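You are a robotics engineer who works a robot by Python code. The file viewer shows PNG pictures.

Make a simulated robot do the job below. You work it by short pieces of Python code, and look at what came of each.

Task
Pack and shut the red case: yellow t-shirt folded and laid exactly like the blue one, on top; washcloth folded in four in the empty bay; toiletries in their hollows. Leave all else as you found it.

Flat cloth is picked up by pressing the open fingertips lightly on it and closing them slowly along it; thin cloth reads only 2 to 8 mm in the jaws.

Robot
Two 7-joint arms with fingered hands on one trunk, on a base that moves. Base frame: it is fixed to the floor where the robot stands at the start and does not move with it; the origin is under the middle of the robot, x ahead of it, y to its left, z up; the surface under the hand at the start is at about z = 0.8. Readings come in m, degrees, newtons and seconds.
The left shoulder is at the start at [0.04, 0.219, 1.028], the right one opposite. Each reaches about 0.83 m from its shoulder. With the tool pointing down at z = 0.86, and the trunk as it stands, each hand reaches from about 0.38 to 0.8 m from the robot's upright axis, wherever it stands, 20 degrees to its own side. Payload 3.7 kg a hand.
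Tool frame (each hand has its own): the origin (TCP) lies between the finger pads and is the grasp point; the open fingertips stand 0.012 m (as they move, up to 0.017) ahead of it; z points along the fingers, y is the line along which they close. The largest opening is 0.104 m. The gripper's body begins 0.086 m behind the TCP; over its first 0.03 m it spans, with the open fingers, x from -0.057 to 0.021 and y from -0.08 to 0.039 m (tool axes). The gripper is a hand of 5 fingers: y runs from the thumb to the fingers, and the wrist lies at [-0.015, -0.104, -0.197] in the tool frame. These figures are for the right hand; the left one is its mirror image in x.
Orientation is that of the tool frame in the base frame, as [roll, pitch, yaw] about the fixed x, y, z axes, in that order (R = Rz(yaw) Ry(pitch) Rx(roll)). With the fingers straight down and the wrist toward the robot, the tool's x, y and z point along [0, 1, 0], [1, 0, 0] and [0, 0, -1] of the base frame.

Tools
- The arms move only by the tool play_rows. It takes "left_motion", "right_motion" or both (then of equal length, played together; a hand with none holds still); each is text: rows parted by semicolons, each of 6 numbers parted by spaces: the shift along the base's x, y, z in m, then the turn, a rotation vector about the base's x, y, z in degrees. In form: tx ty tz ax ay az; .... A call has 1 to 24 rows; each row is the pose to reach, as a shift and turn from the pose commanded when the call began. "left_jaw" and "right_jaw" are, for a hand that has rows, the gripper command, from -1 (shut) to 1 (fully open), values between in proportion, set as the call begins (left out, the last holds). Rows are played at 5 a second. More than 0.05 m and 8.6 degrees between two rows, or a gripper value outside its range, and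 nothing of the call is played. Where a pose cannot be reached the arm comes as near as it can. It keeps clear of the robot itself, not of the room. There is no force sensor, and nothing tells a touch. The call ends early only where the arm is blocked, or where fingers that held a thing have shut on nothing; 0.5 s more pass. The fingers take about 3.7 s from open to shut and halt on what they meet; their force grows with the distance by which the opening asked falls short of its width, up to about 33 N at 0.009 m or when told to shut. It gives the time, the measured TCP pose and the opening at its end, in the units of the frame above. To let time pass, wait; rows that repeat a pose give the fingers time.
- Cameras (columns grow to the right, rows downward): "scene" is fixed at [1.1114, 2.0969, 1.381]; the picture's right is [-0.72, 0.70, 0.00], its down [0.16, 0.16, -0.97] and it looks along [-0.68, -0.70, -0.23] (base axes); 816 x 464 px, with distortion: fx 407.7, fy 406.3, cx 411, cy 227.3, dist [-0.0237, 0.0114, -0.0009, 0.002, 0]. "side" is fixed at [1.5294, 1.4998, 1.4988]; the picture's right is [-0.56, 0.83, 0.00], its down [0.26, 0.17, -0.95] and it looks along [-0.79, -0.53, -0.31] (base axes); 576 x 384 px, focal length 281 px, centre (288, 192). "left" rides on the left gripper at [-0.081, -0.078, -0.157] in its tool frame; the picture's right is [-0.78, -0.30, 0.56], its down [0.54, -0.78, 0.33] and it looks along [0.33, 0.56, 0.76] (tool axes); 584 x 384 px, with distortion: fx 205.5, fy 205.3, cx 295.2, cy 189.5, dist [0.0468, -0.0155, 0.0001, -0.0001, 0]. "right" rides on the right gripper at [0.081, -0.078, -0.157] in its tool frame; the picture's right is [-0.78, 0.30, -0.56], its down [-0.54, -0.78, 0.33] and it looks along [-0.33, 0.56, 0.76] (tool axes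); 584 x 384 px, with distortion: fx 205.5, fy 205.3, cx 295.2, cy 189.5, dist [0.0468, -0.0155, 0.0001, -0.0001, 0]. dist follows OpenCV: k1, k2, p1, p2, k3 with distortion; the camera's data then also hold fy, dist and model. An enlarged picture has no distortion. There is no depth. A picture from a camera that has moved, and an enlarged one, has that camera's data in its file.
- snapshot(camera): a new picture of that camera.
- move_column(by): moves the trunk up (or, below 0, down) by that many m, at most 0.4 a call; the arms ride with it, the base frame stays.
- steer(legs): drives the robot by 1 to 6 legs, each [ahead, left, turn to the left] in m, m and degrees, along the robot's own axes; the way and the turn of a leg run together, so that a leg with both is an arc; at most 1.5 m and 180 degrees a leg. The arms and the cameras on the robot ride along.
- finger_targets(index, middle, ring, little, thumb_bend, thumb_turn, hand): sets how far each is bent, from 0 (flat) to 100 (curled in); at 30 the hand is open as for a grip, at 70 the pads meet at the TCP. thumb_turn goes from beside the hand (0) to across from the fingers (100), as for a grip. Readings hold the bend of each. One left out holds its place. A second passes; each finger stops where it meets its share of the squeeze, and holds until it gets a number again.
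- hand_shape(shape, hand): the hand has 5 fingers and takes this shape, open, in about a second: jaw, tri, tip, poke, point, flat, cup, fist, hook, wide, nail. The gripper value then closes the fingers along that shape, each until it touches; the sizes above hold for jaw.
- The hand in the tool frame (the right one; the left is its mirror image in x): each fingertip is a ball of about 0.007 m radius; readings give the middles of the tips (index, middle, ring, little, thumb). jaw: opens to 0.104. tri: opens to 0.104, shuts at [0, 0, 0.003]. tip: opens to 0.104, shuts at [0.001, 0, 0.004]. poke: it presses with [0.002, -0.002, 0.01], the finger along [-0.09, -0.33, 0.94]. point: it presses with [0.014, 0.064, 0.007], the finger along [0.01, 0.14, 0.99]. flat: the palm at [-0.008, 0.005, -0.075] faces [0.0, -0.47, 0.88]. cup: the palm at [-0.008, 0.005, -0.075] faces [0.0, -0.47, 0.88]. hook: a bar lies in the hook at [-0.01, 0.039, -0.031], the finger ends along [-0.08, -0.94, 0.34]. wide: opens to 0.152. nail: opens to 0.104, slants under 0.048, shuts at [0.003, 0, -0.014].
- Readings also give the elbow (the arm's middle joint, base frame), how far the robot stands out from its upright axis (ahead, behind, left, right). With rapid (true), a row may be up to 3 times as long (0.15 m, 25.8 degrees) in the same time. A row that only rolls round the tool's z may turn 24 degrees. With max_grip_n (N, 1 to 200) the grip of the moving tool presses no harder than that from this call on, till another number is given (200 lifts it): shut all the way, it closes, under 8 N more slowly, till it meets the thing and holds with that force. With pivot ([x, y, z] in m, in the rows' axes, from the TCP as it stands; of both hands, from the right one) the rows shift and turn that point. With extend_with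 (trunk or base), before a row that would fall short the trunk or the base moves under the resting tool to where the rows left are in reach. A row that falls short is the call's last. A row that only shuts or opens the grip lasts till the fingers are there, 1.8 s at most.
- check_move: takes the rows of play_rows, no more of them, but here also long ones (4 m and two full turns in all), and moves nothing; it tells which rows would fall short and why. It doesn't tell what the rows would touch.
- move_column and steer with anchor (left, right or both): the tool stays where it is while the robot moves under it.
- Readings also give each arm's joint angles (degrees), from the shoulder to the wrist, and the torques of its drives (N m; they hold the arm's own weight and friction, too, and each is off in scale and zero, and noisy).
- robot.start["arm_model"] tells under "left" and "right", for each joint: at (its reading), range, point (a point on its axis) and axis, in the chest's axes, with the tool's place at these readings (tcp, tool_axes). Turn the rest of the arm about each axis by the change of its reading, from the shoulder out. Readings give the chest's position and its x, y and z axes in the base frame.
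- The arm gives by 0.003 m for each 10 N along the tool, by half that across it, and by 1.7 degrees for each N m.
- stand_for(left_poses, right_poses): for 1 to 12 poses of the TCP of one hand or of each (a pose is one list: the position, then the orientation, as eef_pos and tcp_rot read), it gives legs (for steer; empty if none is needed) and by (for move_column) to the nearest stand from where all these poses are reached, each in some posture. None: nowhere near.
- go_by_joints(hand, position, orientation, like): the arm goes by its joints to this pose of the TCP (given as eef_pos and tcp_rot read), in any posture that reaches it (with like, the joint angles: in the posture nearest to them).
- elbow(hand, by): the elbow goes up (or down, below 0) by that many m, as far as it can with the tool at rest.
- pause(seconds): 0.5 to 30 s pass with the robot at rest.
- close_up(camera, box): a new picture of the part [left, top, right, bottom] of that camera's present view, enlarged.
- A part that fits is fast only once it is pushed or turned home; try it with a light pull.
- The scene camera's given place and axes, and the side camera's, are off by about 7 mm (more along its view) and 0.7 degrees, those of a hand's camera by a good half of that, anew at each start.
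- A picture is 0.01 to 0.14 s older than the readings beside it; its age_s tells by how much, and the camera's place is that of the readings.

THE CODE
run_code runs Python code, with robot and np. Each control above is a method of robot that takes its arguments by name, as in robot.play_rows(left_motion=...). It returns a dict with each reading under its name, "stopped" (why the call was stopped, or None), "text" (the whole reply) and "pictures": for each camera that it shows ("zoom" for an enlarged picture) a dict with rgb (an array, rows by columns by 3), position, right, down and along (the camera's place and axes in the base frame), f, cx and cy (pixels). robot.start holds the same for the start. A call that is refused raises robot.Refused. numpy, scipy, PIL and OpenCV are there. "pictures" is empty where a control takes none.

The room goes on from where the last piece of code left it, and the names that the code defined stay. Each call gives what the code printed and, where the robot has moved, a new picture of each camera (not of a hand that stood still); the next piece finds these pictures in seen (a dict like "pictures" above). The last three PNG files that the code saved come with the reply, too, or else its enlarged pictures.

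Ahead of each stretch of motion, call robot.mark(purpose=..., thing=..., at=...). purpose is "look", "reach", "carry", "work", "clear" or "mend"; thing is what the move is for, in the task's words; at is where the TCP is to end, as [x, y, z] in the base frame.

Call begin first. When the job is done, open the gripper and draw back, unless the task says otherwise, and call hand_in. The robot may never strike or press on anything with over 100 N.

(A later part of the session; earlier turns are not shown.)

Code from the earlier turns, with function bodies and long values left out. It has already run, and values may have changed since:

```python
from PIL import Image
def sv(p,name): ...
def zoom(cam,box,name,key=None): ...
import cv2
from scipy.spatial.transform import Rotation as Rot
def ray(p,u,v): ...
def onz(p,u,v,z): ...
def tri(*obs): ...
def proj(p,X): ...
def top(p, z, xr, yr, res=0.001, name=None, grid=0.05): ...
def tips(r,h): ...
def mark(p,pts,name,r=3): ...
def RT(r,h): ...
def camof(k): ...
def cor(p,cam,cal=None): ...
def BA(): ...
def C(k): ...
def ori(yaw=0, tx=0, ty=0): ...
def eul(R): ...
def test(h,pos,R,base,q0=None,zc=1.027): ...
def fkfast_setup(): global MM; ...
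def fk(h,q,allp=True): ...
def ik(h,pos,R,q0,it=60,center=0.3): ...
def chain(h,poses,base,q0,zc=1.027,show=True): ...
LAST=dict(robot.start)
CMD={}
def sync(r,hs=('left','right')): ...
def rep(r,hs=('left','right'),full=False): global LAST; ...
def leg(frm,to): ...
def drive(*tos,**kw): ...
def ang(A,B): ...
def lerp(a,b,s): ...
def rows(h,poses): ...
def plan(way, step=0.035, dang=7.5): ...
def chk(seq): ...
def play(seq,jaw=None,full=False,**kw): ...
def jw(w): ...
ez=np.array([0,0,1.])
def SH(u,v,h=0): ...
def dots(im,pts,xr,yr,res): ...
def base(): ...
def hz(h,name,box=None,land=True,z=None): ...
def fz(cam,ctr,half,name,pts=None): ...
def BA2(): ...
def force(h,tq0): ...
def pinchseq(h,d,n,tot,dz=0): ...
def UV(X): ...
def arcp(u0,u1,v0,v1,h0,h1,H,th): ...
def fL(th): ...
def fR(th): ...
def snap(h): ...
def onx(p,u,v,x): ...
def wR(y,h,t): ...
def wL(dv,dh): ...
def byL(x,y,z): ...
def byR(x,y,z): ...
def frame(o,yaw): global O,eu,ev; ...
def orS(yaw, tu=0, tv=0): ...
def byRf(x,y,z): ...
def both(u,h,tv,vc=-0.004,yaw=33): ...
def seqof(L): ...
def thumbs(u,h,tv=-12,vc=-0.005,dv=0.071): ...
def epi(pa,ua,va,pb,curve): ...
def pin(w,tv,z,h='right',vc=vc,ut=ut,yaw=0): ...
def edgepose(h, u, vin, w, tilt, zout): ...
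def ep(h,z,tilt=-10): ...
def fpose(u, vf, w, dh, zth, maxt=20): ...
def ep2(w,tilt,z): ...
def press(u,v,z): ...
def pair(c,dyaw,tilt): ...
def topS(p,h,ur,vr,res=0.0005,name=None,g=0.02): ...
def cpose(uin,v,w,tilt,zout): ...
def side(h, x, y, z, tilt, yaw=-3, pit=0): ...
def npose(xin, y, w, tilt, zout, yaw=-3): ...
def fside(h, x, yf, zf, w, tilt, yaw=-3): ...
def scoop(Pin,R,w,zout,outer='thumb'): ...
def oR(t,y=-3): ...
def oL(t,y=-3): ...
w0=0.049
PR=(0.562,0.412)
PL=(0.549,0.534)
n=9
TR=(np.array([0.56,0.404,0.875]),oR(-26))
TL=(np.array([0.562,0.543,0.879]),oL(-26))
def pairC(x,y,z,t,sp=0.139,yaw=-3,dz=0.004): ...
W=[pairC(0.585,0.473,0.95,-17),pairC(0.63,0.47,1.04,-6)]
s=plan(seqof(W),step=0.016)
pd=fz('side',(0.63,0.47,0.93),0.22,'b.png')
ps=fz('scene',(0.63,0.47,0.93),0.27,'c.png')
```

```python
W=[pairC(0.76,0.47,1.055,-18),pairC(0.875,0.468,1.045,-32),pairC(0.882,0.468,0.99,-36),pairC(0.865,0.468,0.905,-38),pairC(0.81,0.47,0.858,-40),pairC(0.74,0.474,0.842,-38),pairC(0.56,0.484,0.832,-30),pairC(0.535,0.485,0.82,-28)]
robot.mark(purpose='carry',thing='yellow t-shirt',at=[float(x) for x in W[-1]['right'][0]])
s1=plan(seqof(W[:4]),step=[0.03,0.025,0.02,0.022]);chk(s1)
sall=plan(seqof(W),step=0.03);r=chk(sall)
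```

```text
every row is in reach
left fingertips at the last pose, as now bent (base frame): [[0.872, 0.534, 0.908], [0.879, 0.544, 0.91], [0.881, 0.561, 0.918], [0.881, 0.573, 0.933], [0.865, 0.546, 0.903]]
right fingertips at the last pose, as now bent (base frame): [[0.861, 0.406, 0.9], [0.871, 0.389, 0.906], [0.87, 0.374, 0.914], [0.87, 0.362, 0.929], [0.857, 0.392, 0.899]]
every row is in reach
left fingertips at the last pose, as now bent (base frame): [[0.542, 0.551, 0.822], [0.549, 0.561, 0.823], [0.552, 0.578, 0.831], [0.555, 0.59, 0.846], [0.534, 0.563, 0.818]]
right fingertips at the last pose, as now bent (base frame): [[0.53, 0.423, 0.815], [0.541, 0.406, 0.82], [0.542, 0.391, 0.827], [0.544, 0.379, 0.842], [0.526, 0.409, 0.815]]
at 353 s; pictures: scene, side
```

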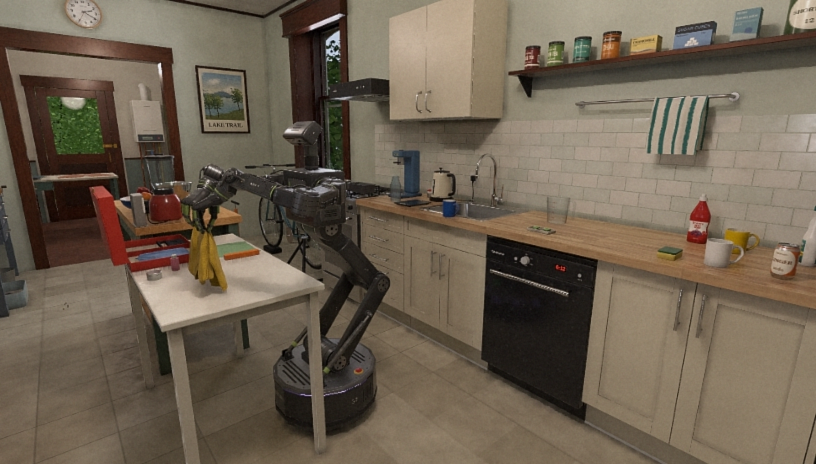

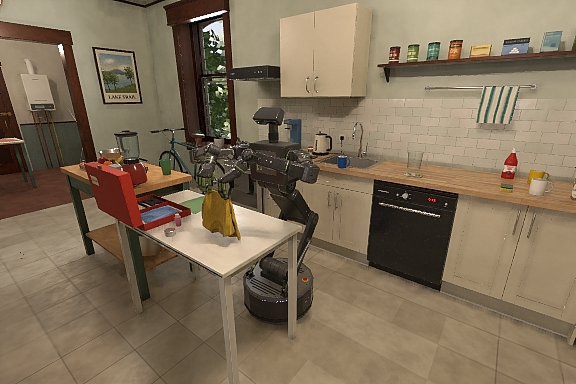

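```python
play(s1)
s2=plan(seqof(W[4:]),step=[0.016,0.016,0.02,0.012]);play(s2)
pd=fz('side',(0.65,0.48,0.81),0.18,'b.png')
ps=fz('scene',(0.65,0.48,0.81),0.2,'c.png')
a=top(pd,0.812,(0.49,0.81),(0.33,0.63),0.0006,grid=0.02);b=top(ps,0.812,(0.49,0.81),(0.33,0.63),0.0006,grid=0.02)
Image.fromarray(np.hstack([a,b])).save('a.png')
```

```text
t 357.4 stopped None base [0.1013, 0.448, -2.5] chest [0.1077, 0.4514, 1.1496]
  left [0.8688 0.5372 0.9092] d [ 0.2 -0.2  0.2] da 0.2 w 0.0 q [67, 24, -70, 60, 28, -20, 21] tq [18.36, -1.01, 6.98, 3.14, -0.24, 0.87, -0.04]
  right [0.8615 0.3985 0.9057] d [ 0.1 -0.1  0.7] da 0.2 w 0.0 q [68, 10, -73, 53, 12, -26, 37] tq [19.09, -0.72, 6.02, 3.44, 0.0, 0.34, -0.15]
t 363.2 stopped None base [0.1013, 0.4479, -2.5] chest [0.104, 0.4513, 1.1501]
  left [0.5377 0.5542 0.8248] d [-0.9 -0.2  0.8] da 0.2 w 0.0 q [18, 48, -53, 130, -5, -54, 41] tq [7.65, 3.17, 5.54, 5.1, -0.64, 0.49, -0.05]
  right [0.5305 0.4155 0.8207] d [-0.9 -0.1  0.7] da 0.3 w 0.0 q [32, 31, -72, 123, -14, -70, 49] tq [7.68, 1.02, 4.76, 4.73, -0.63, 0.23, -0.07]
at 363 s; pictures: scene, right, left, side, b.png, c.png, a.png
```

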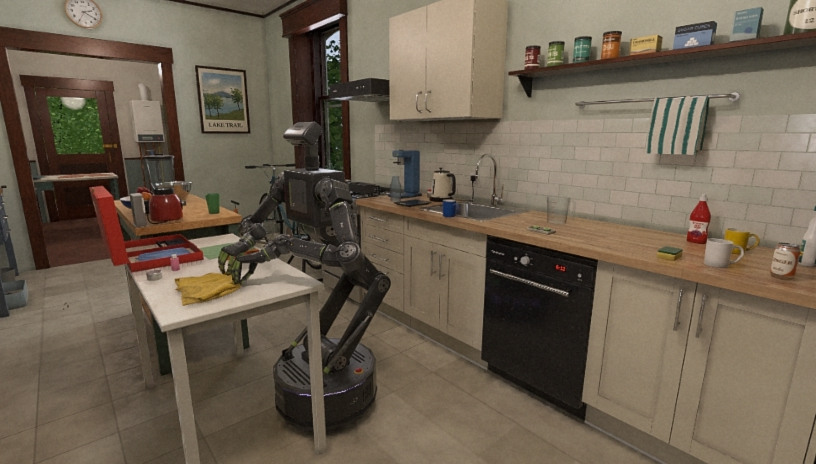

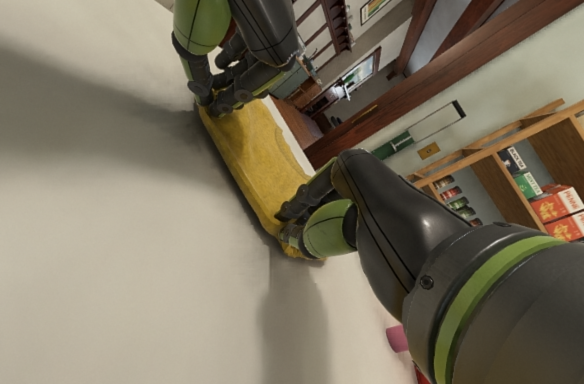

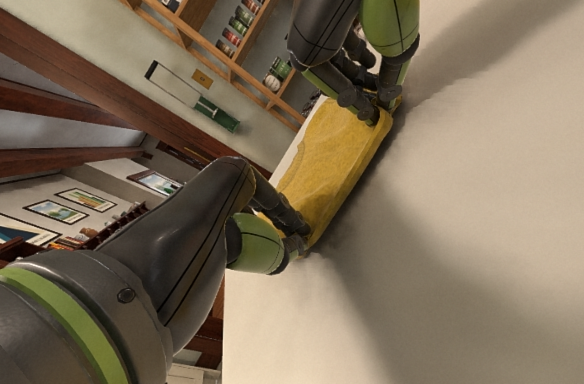

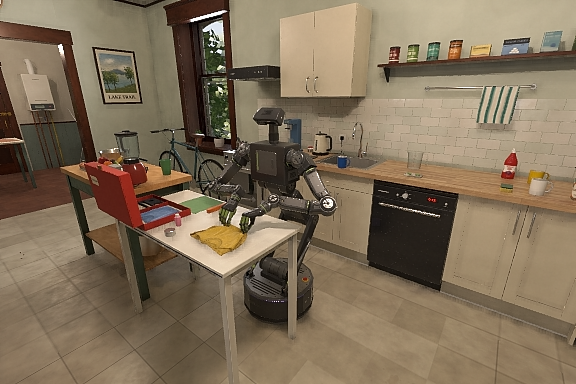

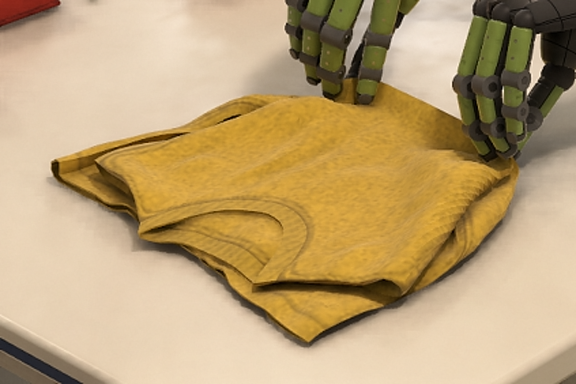

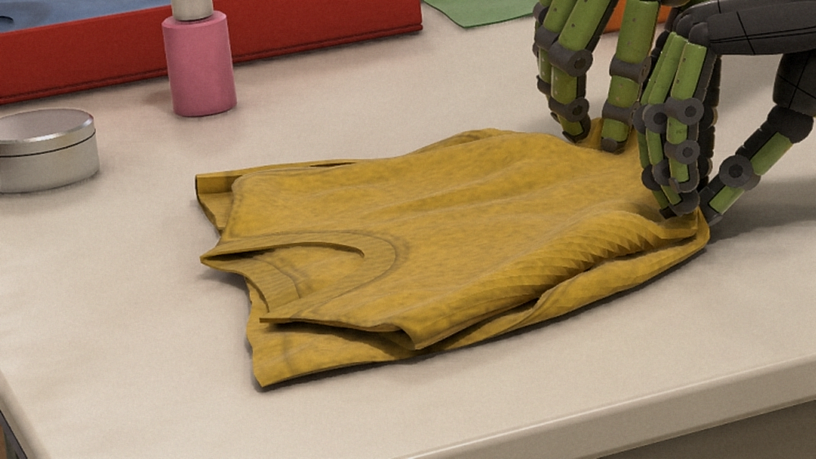

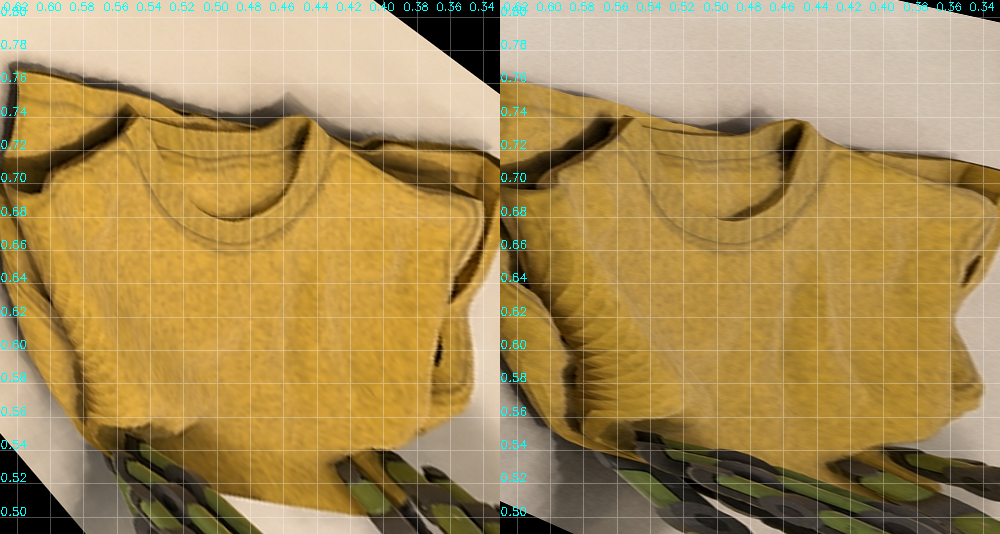

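```python
for nm,a,b in [('tipL',(254,287),(261,320)),('shL1',(385,281),(403,329)),('shL',(405,294),(417,348)),('tipR',(139,235),(201,260)),('shR',(96,160),(237,178)),('shRmid',(130,190),(228,222)),('hemL',(308,343),(263,387)),('hemR',(52,163),(196,177))]:
    X,res=tri((pd,*a),(ps,*b));print(nm,X.round(3),res)
pd2=fz('side',(0.71,0.57,0.81),0.075,'a.png')
pd3=fz('side',(0.70,0.39,0.81),0.075,'b.png')
ps2=fz('scene',(0.69,0.57,0.81),0.1,'c.png')
```

```text
tipL [0.738 0.544 0.808] [0.0006, 0.0006]
shL1 [0.696 0.609 0.812] [0.0, 0.0]
shL [0.695 0.623 0.807] [0.0004, 0.0004]
tipR [0.735 0.439 0.808] [0.0002, 0.0002]
shR [0.693 0.348 0.816] [0.0002, 0.0002]
shRmid [0.711 0.402 0.814] [0.003, 0.003]
hemL [0.756 0.607 0.8  ] [0.0001, 0.0001]
hemR [0.705 0.319 0.811] [0.0007, 0.0007]
at 363 s; pictures: a.png, b.png, c.png
```

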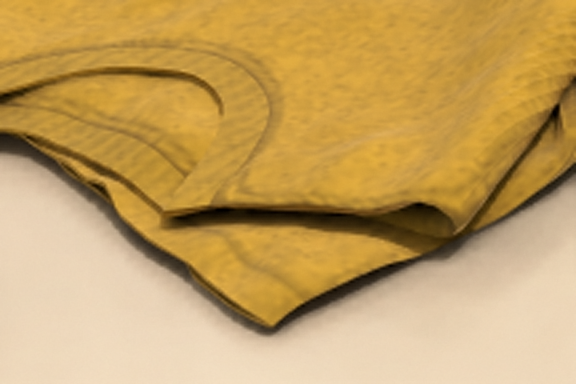

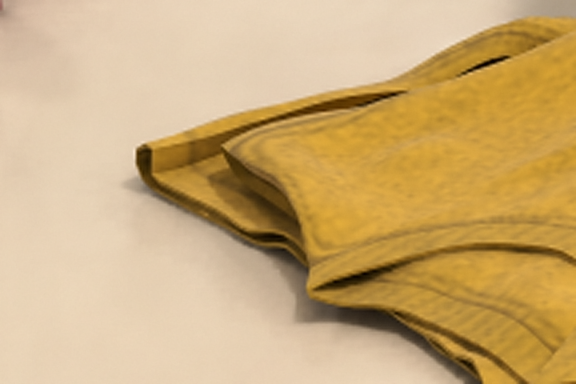

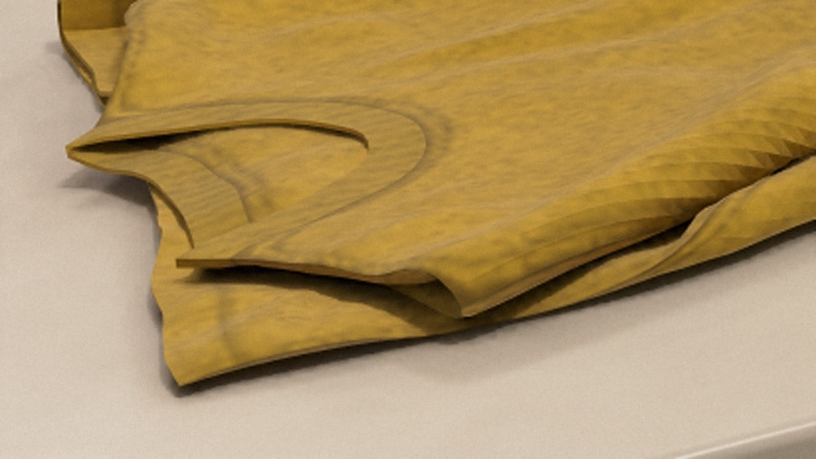

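```python
def oP(h,t,psi=10,y=-3): return Rot.from_euler('z',y,degrees=True).as_matrix()@ori(psi if h=='right' else -psi,0,t)
TRp=(0.677,0.39);TLp=(0.679,0.583)
qr=np.array(LAST['right_joint angles']);ql=np.array(LAST['left_joint angles']);b=LAST['robot x, y, heading']
for h,P_,q in (('right',TRp,qr),('left',TLp,ql)):
    o=chain(h,[(np.array([0.6,P_[1],0.88]),oP(h,-8,20)),scoop(P_,oP(h,10),0.045,0.808,'fingers'),scoop(P_,oP(h,20),0,0.808,'fingers'),(np.array([0.63,P_[1],0.92]),oP(h,12)),(np.array([0.53,P_[1],0.97]),oP(h,0))],b,q,zc=1.15)
    chain(h,[(np.array([0.53,P_[1],0.97]),oP(h,0)),(np.array([0.42,P_[1],0.93]),oP(h,-10)),(np.array([0.345,P_[1],0.82]),oP(h,-22))],(-0.09,0.46,-3),o[-1][0],zc=1.15)
```

```text
right [0.6  0.39 0.88] err 0.000 0.0 marg 32 [ 55.  28. -66. 112.  26. -80.  52.] elb [0.37 0.08 0.99]
  right [0.71 0.39 0.82] err 0.000 0.0 marg 34 [ 67.  12. -72.  64.  48. -69.  42.] elb [0.42 0.17 1.03]
  right [0.68 0.39 0.81] err 0.000 0.0 marg 34 [ 71.  11. -78.  59.  62. -72.  39.] elb [0.43 0.17 1.05]
  right [0.63 0.39 0.92] err 0.000 0.0 marg 38 [ 86.  24. -87.  91.  66. -76.  60.] elb [0.43 0.1  1.13]
  right [0.53 0.39 0.97] err 0.000 0.0 marg 20 [102.  30. -99. 124.  59. -79.  89.] elb [0.41 0.07 1.2 ]
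  right [0.53 0.39 0.97] err 0.000 0.0 marg 42 [ 95.  19. -95.  77.  66. -64.  55.] elb [0.24 0.14 1.17]
  right [0.42 0.39 0.93] err 0.000 0.0 marg 30 [ 90.  30. -99. 113.  40. -74.  84.] elb [0.22 0.08 1.15]
  right [0.34 0.39 0.82] err 0.000 0.0 marg 20 [  61.   32. -101.  123.   -4.  -86.   91.] elb [0.18 0.08 1.01]
  left [0.6  0.58 0.88] err 0.000 0.0 marg 24 [ 44.  48. -52. 119.  35. -70.  39.] elb [0.33 0.88 1.  ]
  left [0.71 0.58 0.82] err 0.000 0.0 marg 45 [ 60.  29. -62.  74.  50. -70.  30.] elb [0.41 0.79 1.02]
  left [0.69 0.58 0.81] err 0.000 0.0 marg 41 [ 66.  29. -69.  69.  62. -73.  28.] elb [0.42 0.79 1.04]
  left [0.63 0.58 0.92] err 0.000 0.0 marg 38 [ 78.  43. -77. 100.  66. -77.  47.] elb [0.4  0.86 1.11]
  left [0.53 0.58 0.97] err 0.000 0.0 marg 11 [ 89.  55. -85. 133.  58. -79.  69.] elb [0.36 0.91 1.15]
  left [0.53 0.58 0.97] err 0.000 0.0 marg 49 [ 89.  38. -86.  87.  65. -65.  44.] elb [0.24 0.84 1.15]
  left [0.42 0.58 0.93] err 0.000 0.0 marg 22 [ 82.  51. -90. 122.  39. -69.  70.] elb [0.19 0.9  1.12]
  left [0.34 0.58 0.82] err 0.000 0.0 marg 12 [ 53.  53. -93. 131.  -9. -72.  86.] elb [0.14 0.91 1.03]
at 363 s; pictures: none, as the robot has not moved
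```

```python
ti={h:tips(LAST,h)[:2].mean(0) for h in('left','right')}
w0=0.046
Rw=scoop(TRp,oP('right',8),w0,0.85,'fingers');Lw=scoop(TLp,oP('left',8),w0,0.855,'fingers')
robot.mark(purpose='mend',thing='yellow t-shirt',at=[float(x) for x in Rw[0]])
n=6
s={'right':[scoop(ti['right']+[0.003,0,0],oR(-28+12*(k+1)/n),min(0.036,0.0056*(k+0.4)),0.8135) for k in range(n)],
   'left':[scoop(ti['left']+[0.003,0,0],oL(-28+12*(k+1)/n),min(0.036,0.0056*(k+0.4)),0.8175) for k in range(n)]}
a={h:s[h][-1] for h in s}
old=dict(CMD);CMD.update(a)
s2=plan({'right':[(a['right'][0]+[-0.002,-0.002,0.04],oR(-12)),(np.array([0.6,0.39,0.885]),oP('right',-3,20)),Rw],'left':[(a['left'][0]+[-0.002,0.002,0.04],oL(-12)),(np.array([0.6,0.58,0.889]),oP('left',-3,20)),Lw]},step=[0.016,0.03,0.03]);CMD.update(old)
s={h:s[h]+s2[h] for h in s};chk(s);play(s,jaw={'left':jw(w0),'right':jw(w0)})
pr=hz('right','a.png',box=[170,110,400,330])
pl=hz('left','b.png',box=[190,110,420,330])
pr0=snap('right');pl0=snap('left')
a=top(pr0,0.81,(0.49,0.79),(0.30,0.66),0.0007,grid=0.02);b=top(pl0,0.81,(0.49,0.79),(0.30,0.66),0.0007,grid=0.02)
Image.fromarray(np.hstack([a,b])).save('c.png')
```

```text
every row is in reach
left fingertips at the last pose, as now bent (base frame): [[0.708, 0.572, 0.86], [0.715, 0.586, 0.855], [0.714, 0.604, 0.862], [0.72, 0.618, 0.874], [0.7, 0.583, 0.861]]
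right fingertips at the last pose, as now bent (base frame): [[0.707, 0.404, 0.854], [0.711, 0.381, 0.851], [0.709, 0.366, 0.858], [0.715, 0.351, 0.869], [0.699, 0.391, 0.856]]
t 367.0 stopped None base [0.1014, 0.4479, -2.5] chest [0.1065, 0.4516, 1.15]
  right [0.7065 0.3938 0.8588] d [-0.7  0.1  1.2] da 0.4 w 0.0462 q [62, 10, -56, 70, 37, -80, 37] tq [16.32, -1.74, 5.92, 3.82, 0.03, 0.45, -0.05]
  left [0.7075 0.5767 0.8636] d [-1.2  0.5  1. ] da 0.2 w 0.0467 q [58, 28, -50, 81, 44, -79, 28] tq [15.39, 0.13, 6.55, 4.34, -0.32, 0.72, 0.01]
at 367 s; pictures: scene, right, left, side, a.png, b.png, c.png
```

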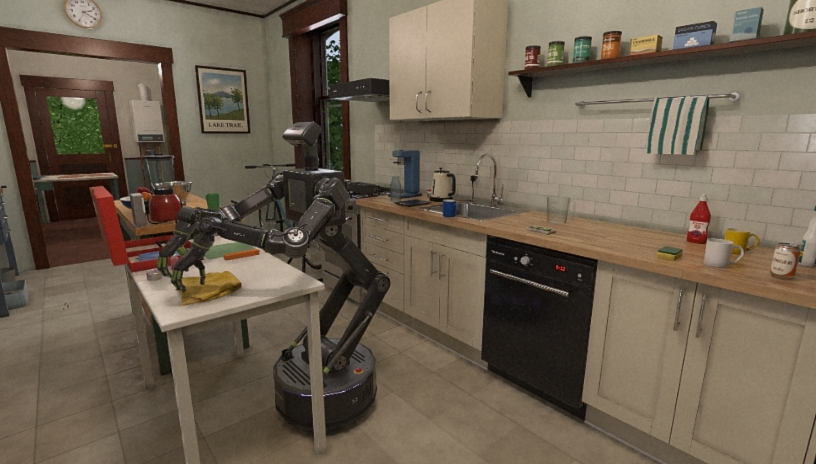

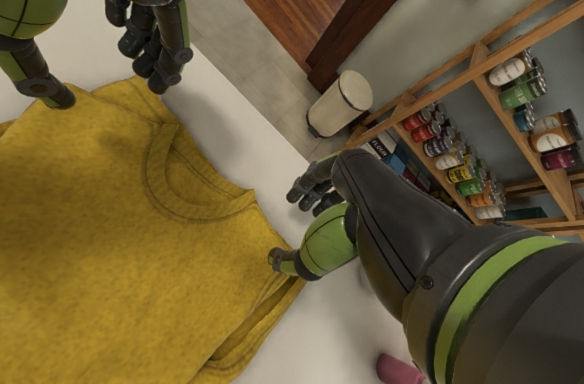

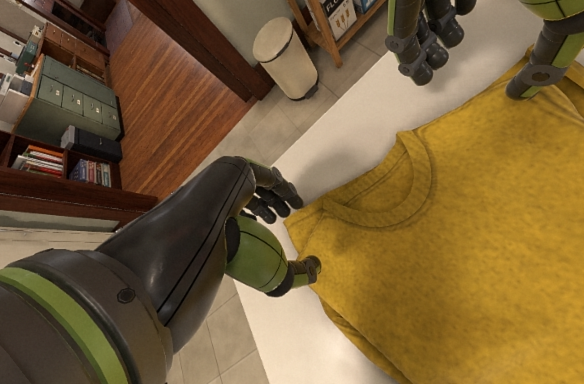

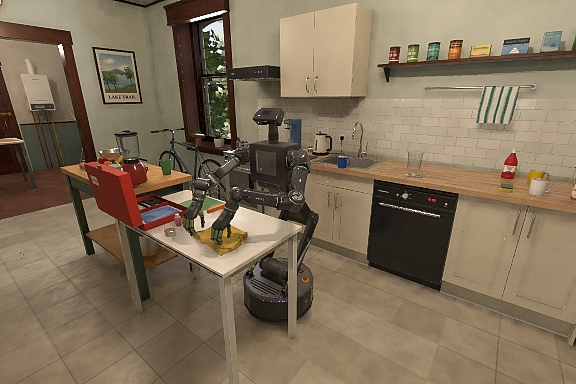

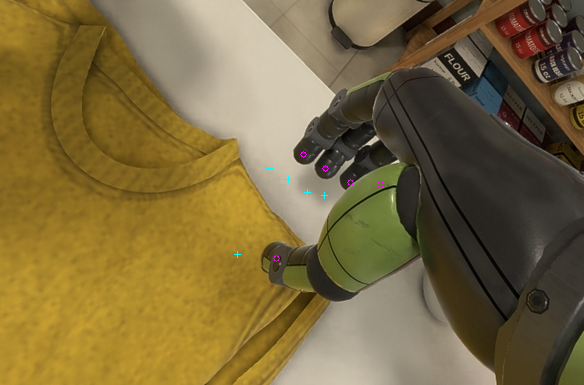

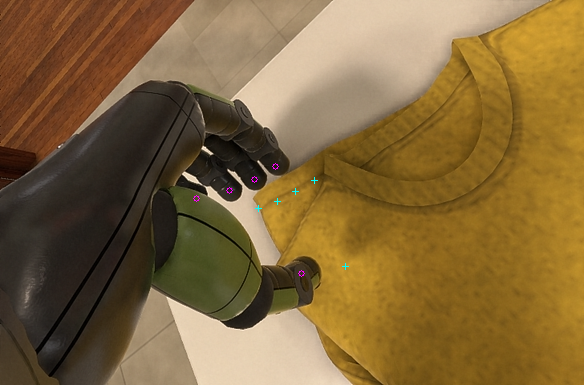

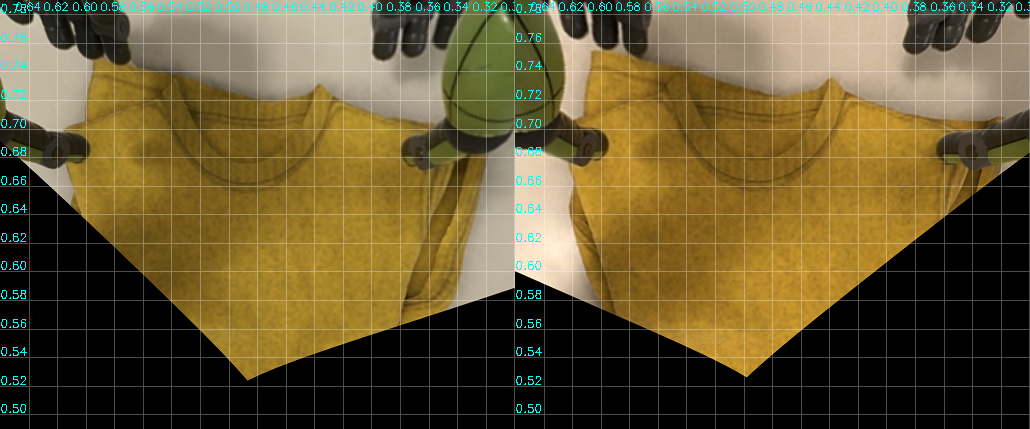

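```python
TRp=(0.678,0.396);TLp=(0.679,0.577);w0=0.046
Rw=scoop(TRp,oP('right',12),w0,0.8015,'fingers');Lw=scoop(TLp,oP('left',12),w0,0.8075,'fingers')
robot.mark(purpose='mend',thing='yellow t-shirt',at=[float(x) for x in Rw[0]])
s=plan({'right':[(Rw[0]+0.012*ez,Rw[1]),Rw],'left':[(Lw[0]+0.012*ez,Lw[1]),Lw]},step=[0.02,0.006]);play(s)
print(tips(LAST,'right'),tips(LAST,'left'))
pd2=fz('side',(0.71,0.57,0.81),0.075,'a.png')
pd3=fz('side',(0.70,0.39,0.81),0.075,'b.png')
ps2=fz('scene',(0.70,0.52,0.81),0.12,'c.png')
```

```text
t 368.3 stopped None base [0.1014, 0.4479, -2.5] chest [0.1057, 0.4513, 1.15]
  right [0.7074 0.3999 0.8118] d [-0.7  0.2  0.7] da 0.2 w 0.0462 q [60, 7, -56, 61, 37, -75, 34] tq [16.79, -1.87, 5.03, 3.75, 0.12, 0.32, -0.12]
  left [0.709  0.5697 0.8207] d [ 0.4 -0.5  3.6] da 0.6 w 0.0462 q [56, 24, -52, 73, 44, -76, 26] tq [12.47, -0.6, 4.03, 2.44, -0.06, -0.09, -0.15]
[[0.7348 0.4098 0.802 ]
 [0.7374 0.3923 0.8023]
 [0.7393 0.375  0.8045]
 [0.7467 0.3619 0.8144]
 [0.6756 0.3953 0.8151]] [[0.7343 0.5572 0.8108]
 [0.7385 0.5739 0.8117]
 [0.7439 0.5888 0.8147]
 [0.7511 0.6044 0.8248]
 [0.6792 0.577  0.8237]]
at 368 s; pictures: scene, right, left, side, a.png, b.png, c.png
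```

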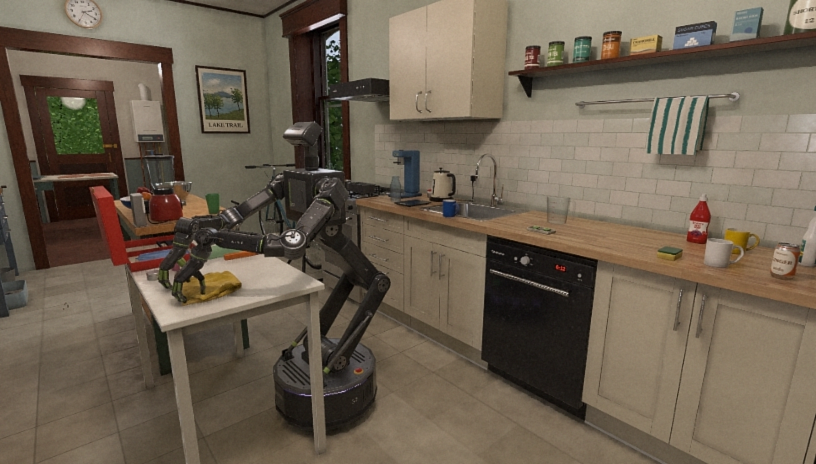

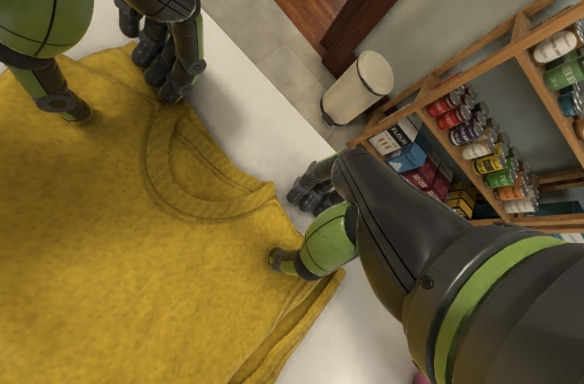

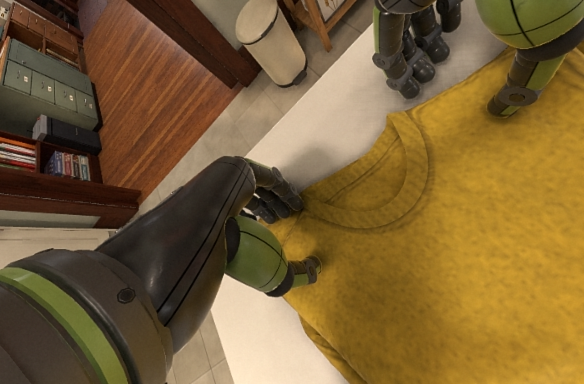

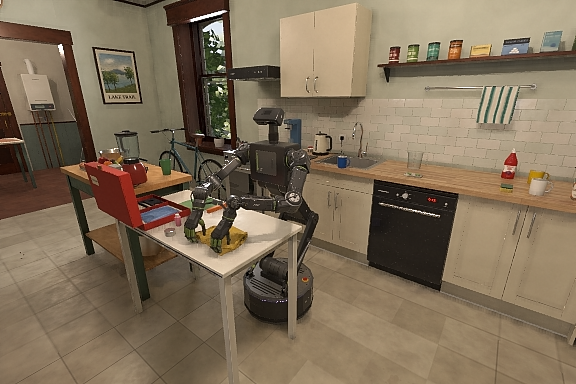

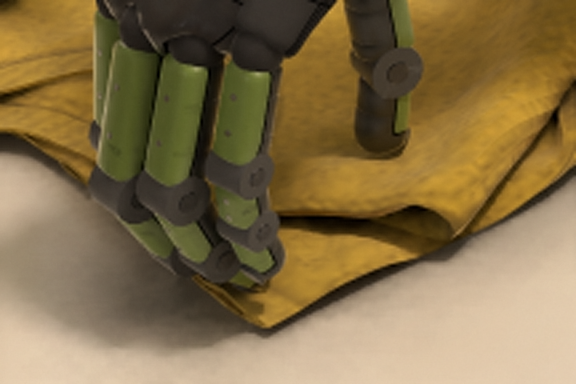

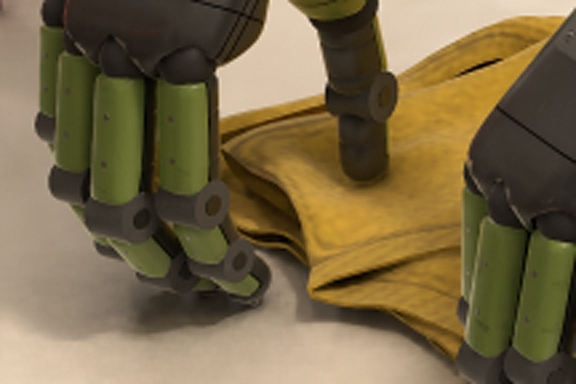

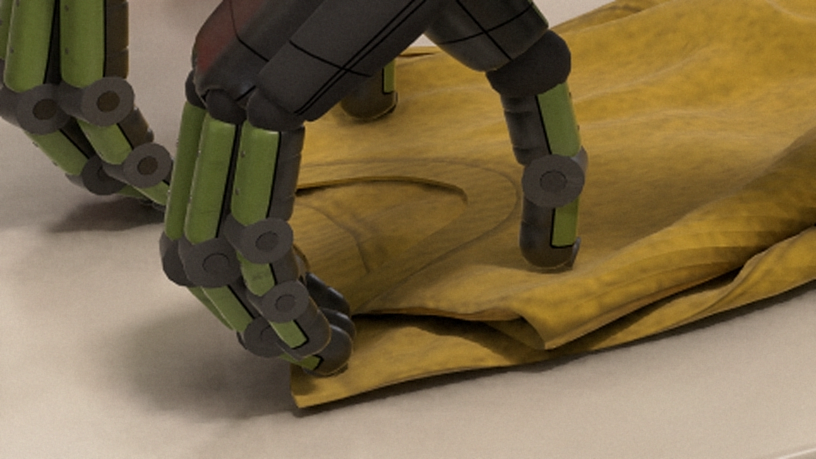

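```python
zR,zL=0.8058,0.8118
s=plan({'right':[scoop(TRp,oP('right',7),w0,zR,'fingers')],'left':[scoop(TLp,oP('left',7),w0,zL,'fingers')]},step=0.004,dang=3)
play(s)
n=8
s={'right':[scoop(TRp,oP('right',7+10*min(1,(k+1)/n)),max(0,w0-0.0056*(k+0.6)),zR,'fingers') for k in range(n+3)],
   'left':[scoop(TLp,oP('left',7+10*min(1,(k+1)/n)),max(0,w0-0.0056*(k+0.6)),zL,'fingers') for k in range(n+3)]}
play(s,jaw={'right':-1,'left':-1})
s=plan({'right':[(np.array([0.672,0.397,0.862]),oP('right',14))],'left':[(np.array([0.675,0.576,0.866]),oP('left',14))]},step=0.012);play(s)
pd=fz('side',(0.66,0.48,0.83),0.18,'b.png')
ps=fz('scene',(0.65,0.48,0.83),0.2,'c.png')
```

```text
t 369.2 stopped None base [0.1013, 0.4479, -2.5] chest [0.1063, 0.4514, 1.1499]
  right [0.708  0.3998 0.8138] d [-0.2  0.1  0.9] da 0.1 w 0.0462 q [58, 9, -57, 67, 33, -74, 37] tq [15.92, -0.73, 5.38, 3.83, -0.11, 0.32, -0.05]
  left [0.7079 0.5704 0.8196] d [-0.8  0.2  0.7] da 0.2 w 0.0464 q [54, 26, -52, 79, 41, -73, 28] tq [15.24, -0.63, 5.98, 3.75, -0.15, 0.45, -0.09]
t 371.8 stopped None base [0.1013, 0.448, -2.5] chest [0.1059, 0.4514, 1.15]
  right [0.6852 0.3969 0.812 ] d [-0.7  0.1  0.8] da 0.1 w 0.0 q [59, 8, -55, 63, 40, -81, 34] tq [16.09, -1.27, 4.93, 3.44, 0.01, 0.28, -0.23]
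  left [0.6862 0.5753 0.8196] d [-0.6 -0.   2.4] da 0.4 w 0.0 q [56, 25, -51, 74, 48, -82, 26] tq [14.4, -0.01, 5.25, 3.1, -0.24, 0.39, -0.11]
t 373.3 stopped None base [0.1013, 0.4479, -2.5] chest [0.1064, 0.4516, 1.1489]
  right [0.6717 0.3972 0.8619] d [-0.3  0.2 -0.1] da 0.3 w 0.0 q [60, 11, -54, 75, 39, -88, 38] tq [16.53, -1.39, 6.24, 3.65, 0.01, 0.23, -0.09]
  left [0.6743 0.5764 0.8665] d [-0.7  0.4  0.5] da 0.2 w 0.0 q [58, 29, -51, 85, 49, -86, 30] tq [16.13, -0.41, 6.8, 3.56, -0.18, 0.47, -0.09]
at 374 s; pictures: scene, right, left, side, b.png, c.png
```

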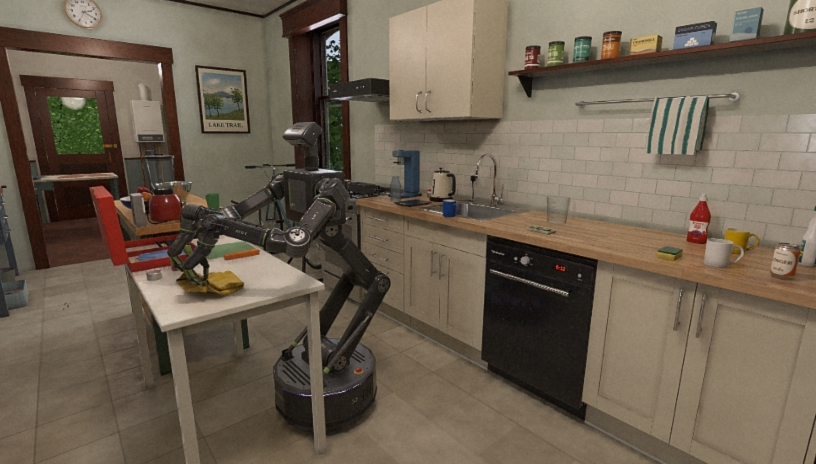

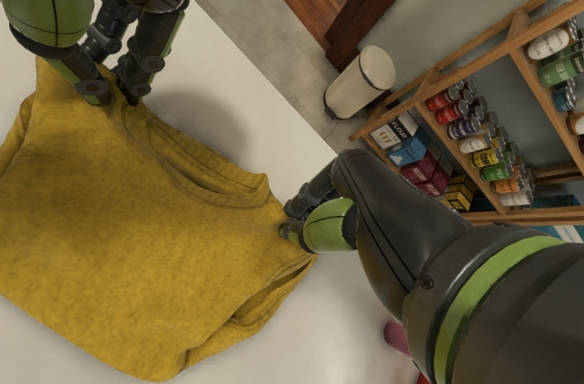

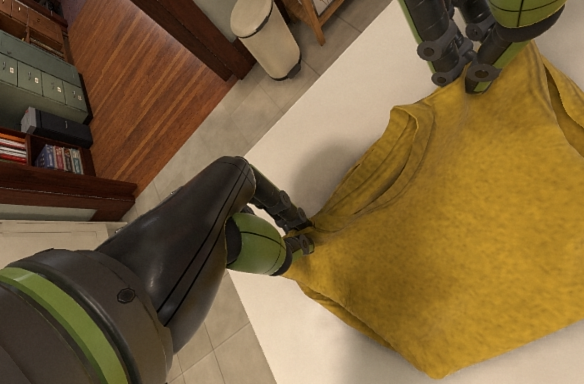

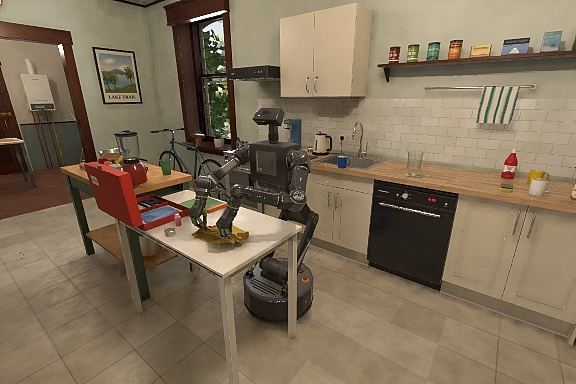

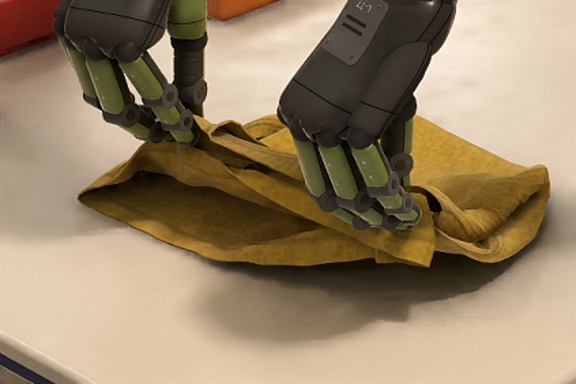

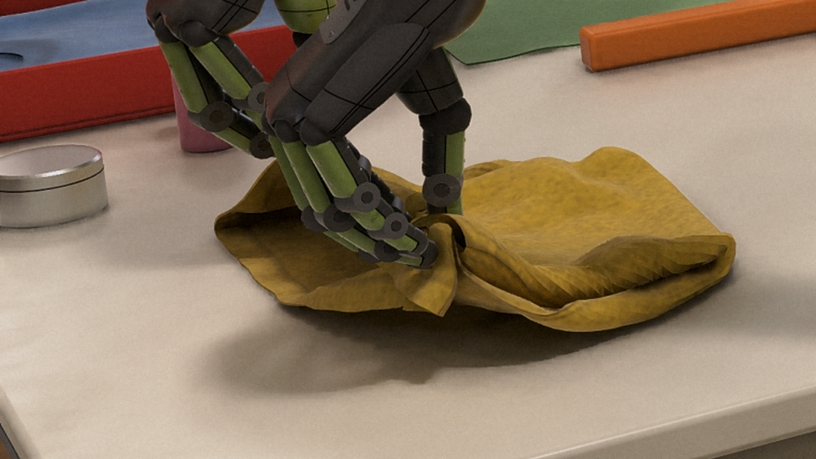

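```python
robot.mark(purpose='mend',thing='yellow t-shirt',at=[0.69,0.397,0.85])
TRp=(0.682,0.396);TLp=(0.684,0.577)
s=plan({'right':[scoop(TRp,oP('right',20),0,0.809,'fingers')],'left':[scoop(TLp,oP('left',20),0,0.815,'fingers')]},step=0.016);play(s)
n=8
s={'right':[scoop(TRp,oP('right',20-12*(k+1)/n),min(0.044,0.0056*(k+0.4)),0.809,'fingers') for k in range(n)],
   'left':[scoop(TLp,oP('left',20-12*(k+1)/n),min(0.044,0.0056*(k+0.4)),0.815,'fingers') for k in range(n)]}
for h in s:
    p_,R_=s[h][-1];s[h]+=[(p_+[0.002,0,0.015],R_),(p_+[-0.005,0,0.035],oP(h,4)),(p_+[-0.025,0,0.048],oP(h,0))]
play(s,jaw={'right':jw(0.042),'left':jw(0.042)})
pd=fz('side',(0.68,0.48,0.82),0.16,'b.png')
ps=fz('scene',(0.67,0.48,0.82),0.16,'c.png')
pr0=snap('right');pl0=snap('left')
a=top(pr0,0.812,(0.49,0.79),(0.30,0.66),0.0007,grid=0.02);b=top(pl0,0.812,(0.49,0.79),(0.30,0.66),0.0007,grid=0.02)
Image.fromarray(np.hstack([a,b])).save('a.png')
```

```text
t 375.9 stopped None base [0.1014, 0.448, -2.5] chest [0.1065, 0.4516, 1.149]
  right [0.69   0.3969 0.8153] d [0.  0.1 0.6] da 0.2 w 0.0 q [61, 5, -54, 57, 42, -82, 30] tq [15.76, -0.68, 4.5, 3.97, -0.08, 0.23, -0.09]
  left [0.6912 0.575  0.8218] d [-0.6 -0.3  1.1] da 0.3 w 0.0 q [58, 23, -52, 70, 50, -82, 24] tq [14.82, 0.04, 5.27, 4.03, -0.2, 0.42, -0.03]
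t 379.2 stopped None base [0.1013, 0.4479, -2.5] chest [0.1065, 0.4515, 1.1504]
  right [0.6839 0.4007 0.8658] d [-1.1  1.3  1.5] da 0.3 w 0.0427 q [57, 14, -57, 85, 28, -80, 44] tq [14.66, -0.62, 6.75, 3.49, -0.17, 0.23, 0.06]
  left [0.6854 0.5709 0.8704] d [-1.1  0.2  0.1] da 0.2 w 0.0402 q [52, 32, -50, 95, 37, -77, 35] tq [14.75, -0.18, 6.92, 3.73, -0.34, 0.71, -0.06]
at 379 s; pictures: scene, right, left, side, b.png, c.png, a.png
```

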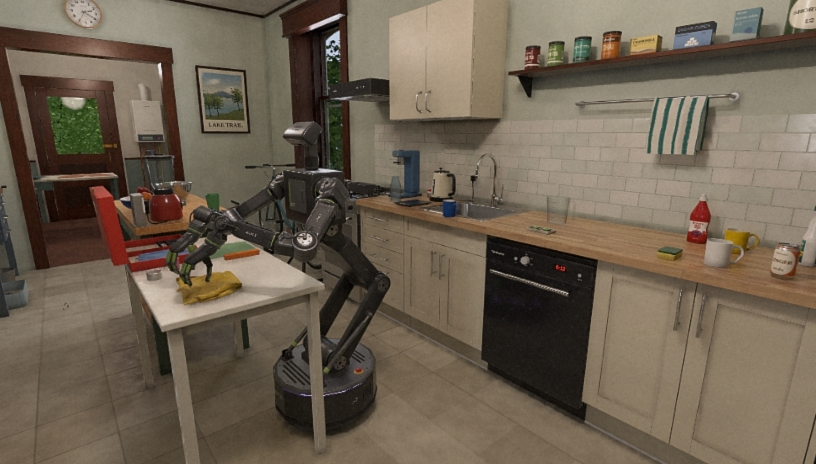

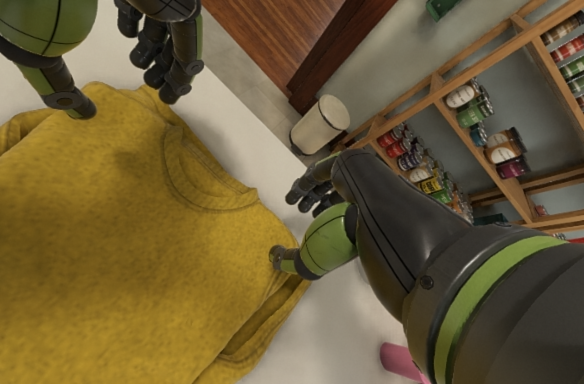

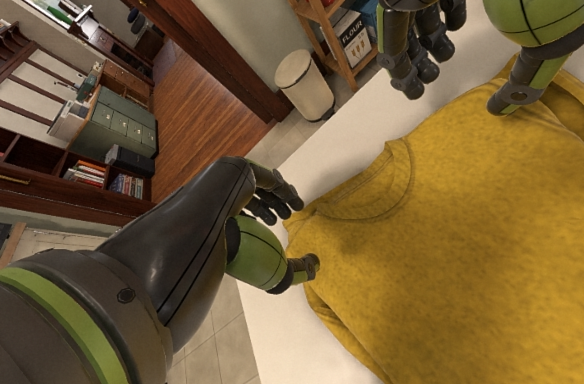

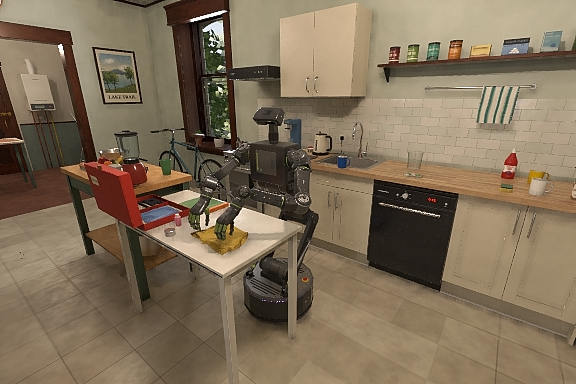

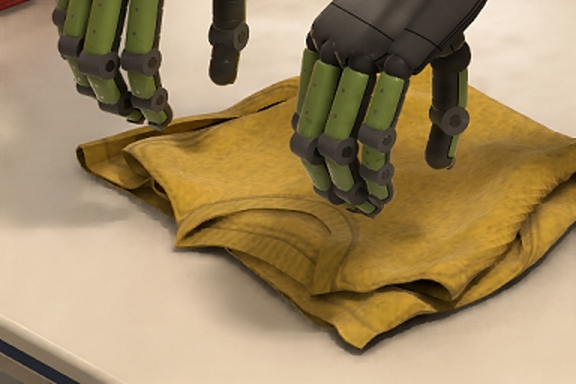

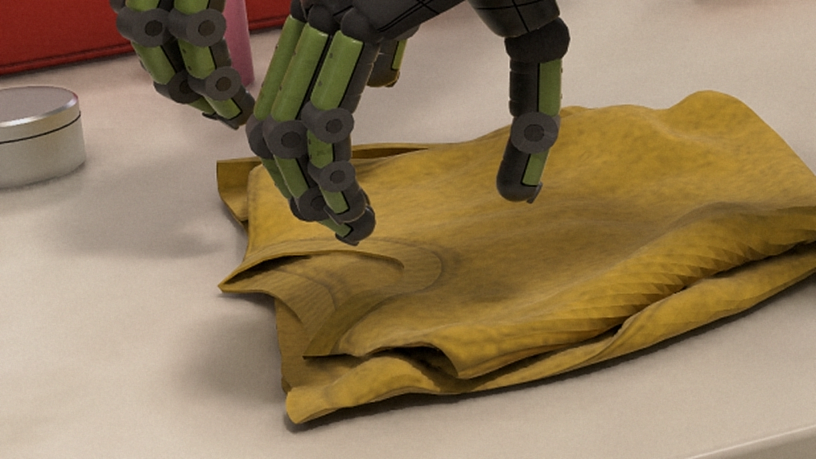

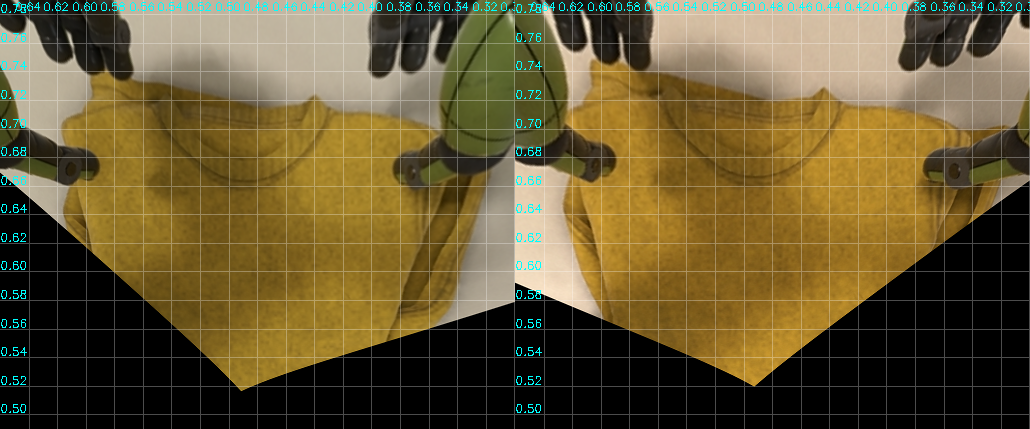

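```python
def zoomat(h,ctr,half):
    p0=snap(h);u,v=proj(p0,ctr);s=p0['f']*half/((np.array(ctr)-p0['position'])@p0['along'])
    box=[max(0,int(u-s)),max(0,int(v-s*0.66)),min(584,int(u+s)),min(384,int(v+s*0.66))]
    return cor(robot.close_up(camera=h,box=box)['pictures']['zoom'],h)
def patch(p,x,y,z,r=0.012,n=25):
    g=np.linspace(-r,r,n);X,Y=np.meshgrid(x+g,y+g,indexing='ij');uv=proj(p,np.stack([X,Y,np.full_like(X,z)],-1)).astype(np.float32)
    im=cv2.remap(cv2.cvtColor(np.ascontiguousarray(p['rgb']),cv2.COLOR_RGB2GRAY).astype(np.float32),uv[...,0],uv[...,1],cv2.INTER_LINEAR)
    im=cv2.GaussianBlur(im,(0,0),0.8)-cv2.GaussianBlur(im,(0,0),3);return (im-im.mean())/(im.std()+1e-6)
def height(pa,pb,x,y,zr=(0.795,0.845),r=0.012):
    zs=np.arange(*zr,0.0005);best=[]
    for z in zs:
        A=patch(pa,x,y,z,r);best.append(max((A*patch(pb,x+dx,y,z,r)).mean() for dx in(-0.003,-0.0015,0,0.0015,0.003)))
    i=int(np.argmax(best));return round(zs[i],4),round(best[i],2)
pa=zoomat('right',(0.66,0.49,0.81),0.13);pb=zoomat('left',(0.66,0.49,0.81),0.13)
print(pa['position'],pb['position'])
for x in (0.69,0.67,0.65,0.63):
    print(x,[height(pa,pb,x,y) for y in (0.565,0.545,0.49,0.435,0.415)])
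for nm,a,b in [('tipL',(311,293),(303,355)),('tipR',(175,246),(218,287)),('shL',(452,300),(461,376)),('shR',(122,152),(252,166))]:
    X,res=tri((pd,*a),(ps,*b));print(nm,X.round(3),res)
Image.fromarray(np.hstack([pa['rgb'],pb['rgb']])).save('a.png')
```

```text
[0.5912 0.47   1.0317] [0.5932 0.5079 1.0318]
0.69 [(np.float64(0.821), np.float32(0.37)), (np.float64(0.8095), np.float32(0.65)), (np.float64(0.795), np.float32(0.79)), (np.float64(0.795), np.float32(0.95)), (np.float64(0.7975), np.float32(0.92))]
0.67 [(np.float64(0.844), np.float32(0.4)), (np.float64(0.8255), np.float32(0.3)), (np.float64(0.795), np.float32(0.71)), (np.float64(0.795), np.float32(0.83)), (np.float64(0.795), np.float32(0.88))]
0.65 [(np.float64(0.7955), np.float32(0.33)), (np.float64(0.7955), np.float32(0.46)), (np.float64(0.8005), np.float32(0.48)), (np.float64(0.795), np.float32(0.89)), (np.float64(0.7955), np.float32(0.94))]
0.63 [(np.float64(0.801), np.float32(0.88)), (np.float64(0.838), np.float32(0.24)), (np.float64(0.795), np.float32(0.39)), (np.float64(0.795), np.float32(0.91)), (np.float64(0.826), np.float32(0.9))]
tipL [0.733 0.55  0.806] [0.0005, 0.0005]
tipR [0.734 0.442 0.802] [0.0001, 0.0001]
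shL [0.699 0.621 0.809] [0.0, 0.0]
shR [0.695 0.352 0.819] [0.001, 0.001]
at 379 s; pictures: a.png
```

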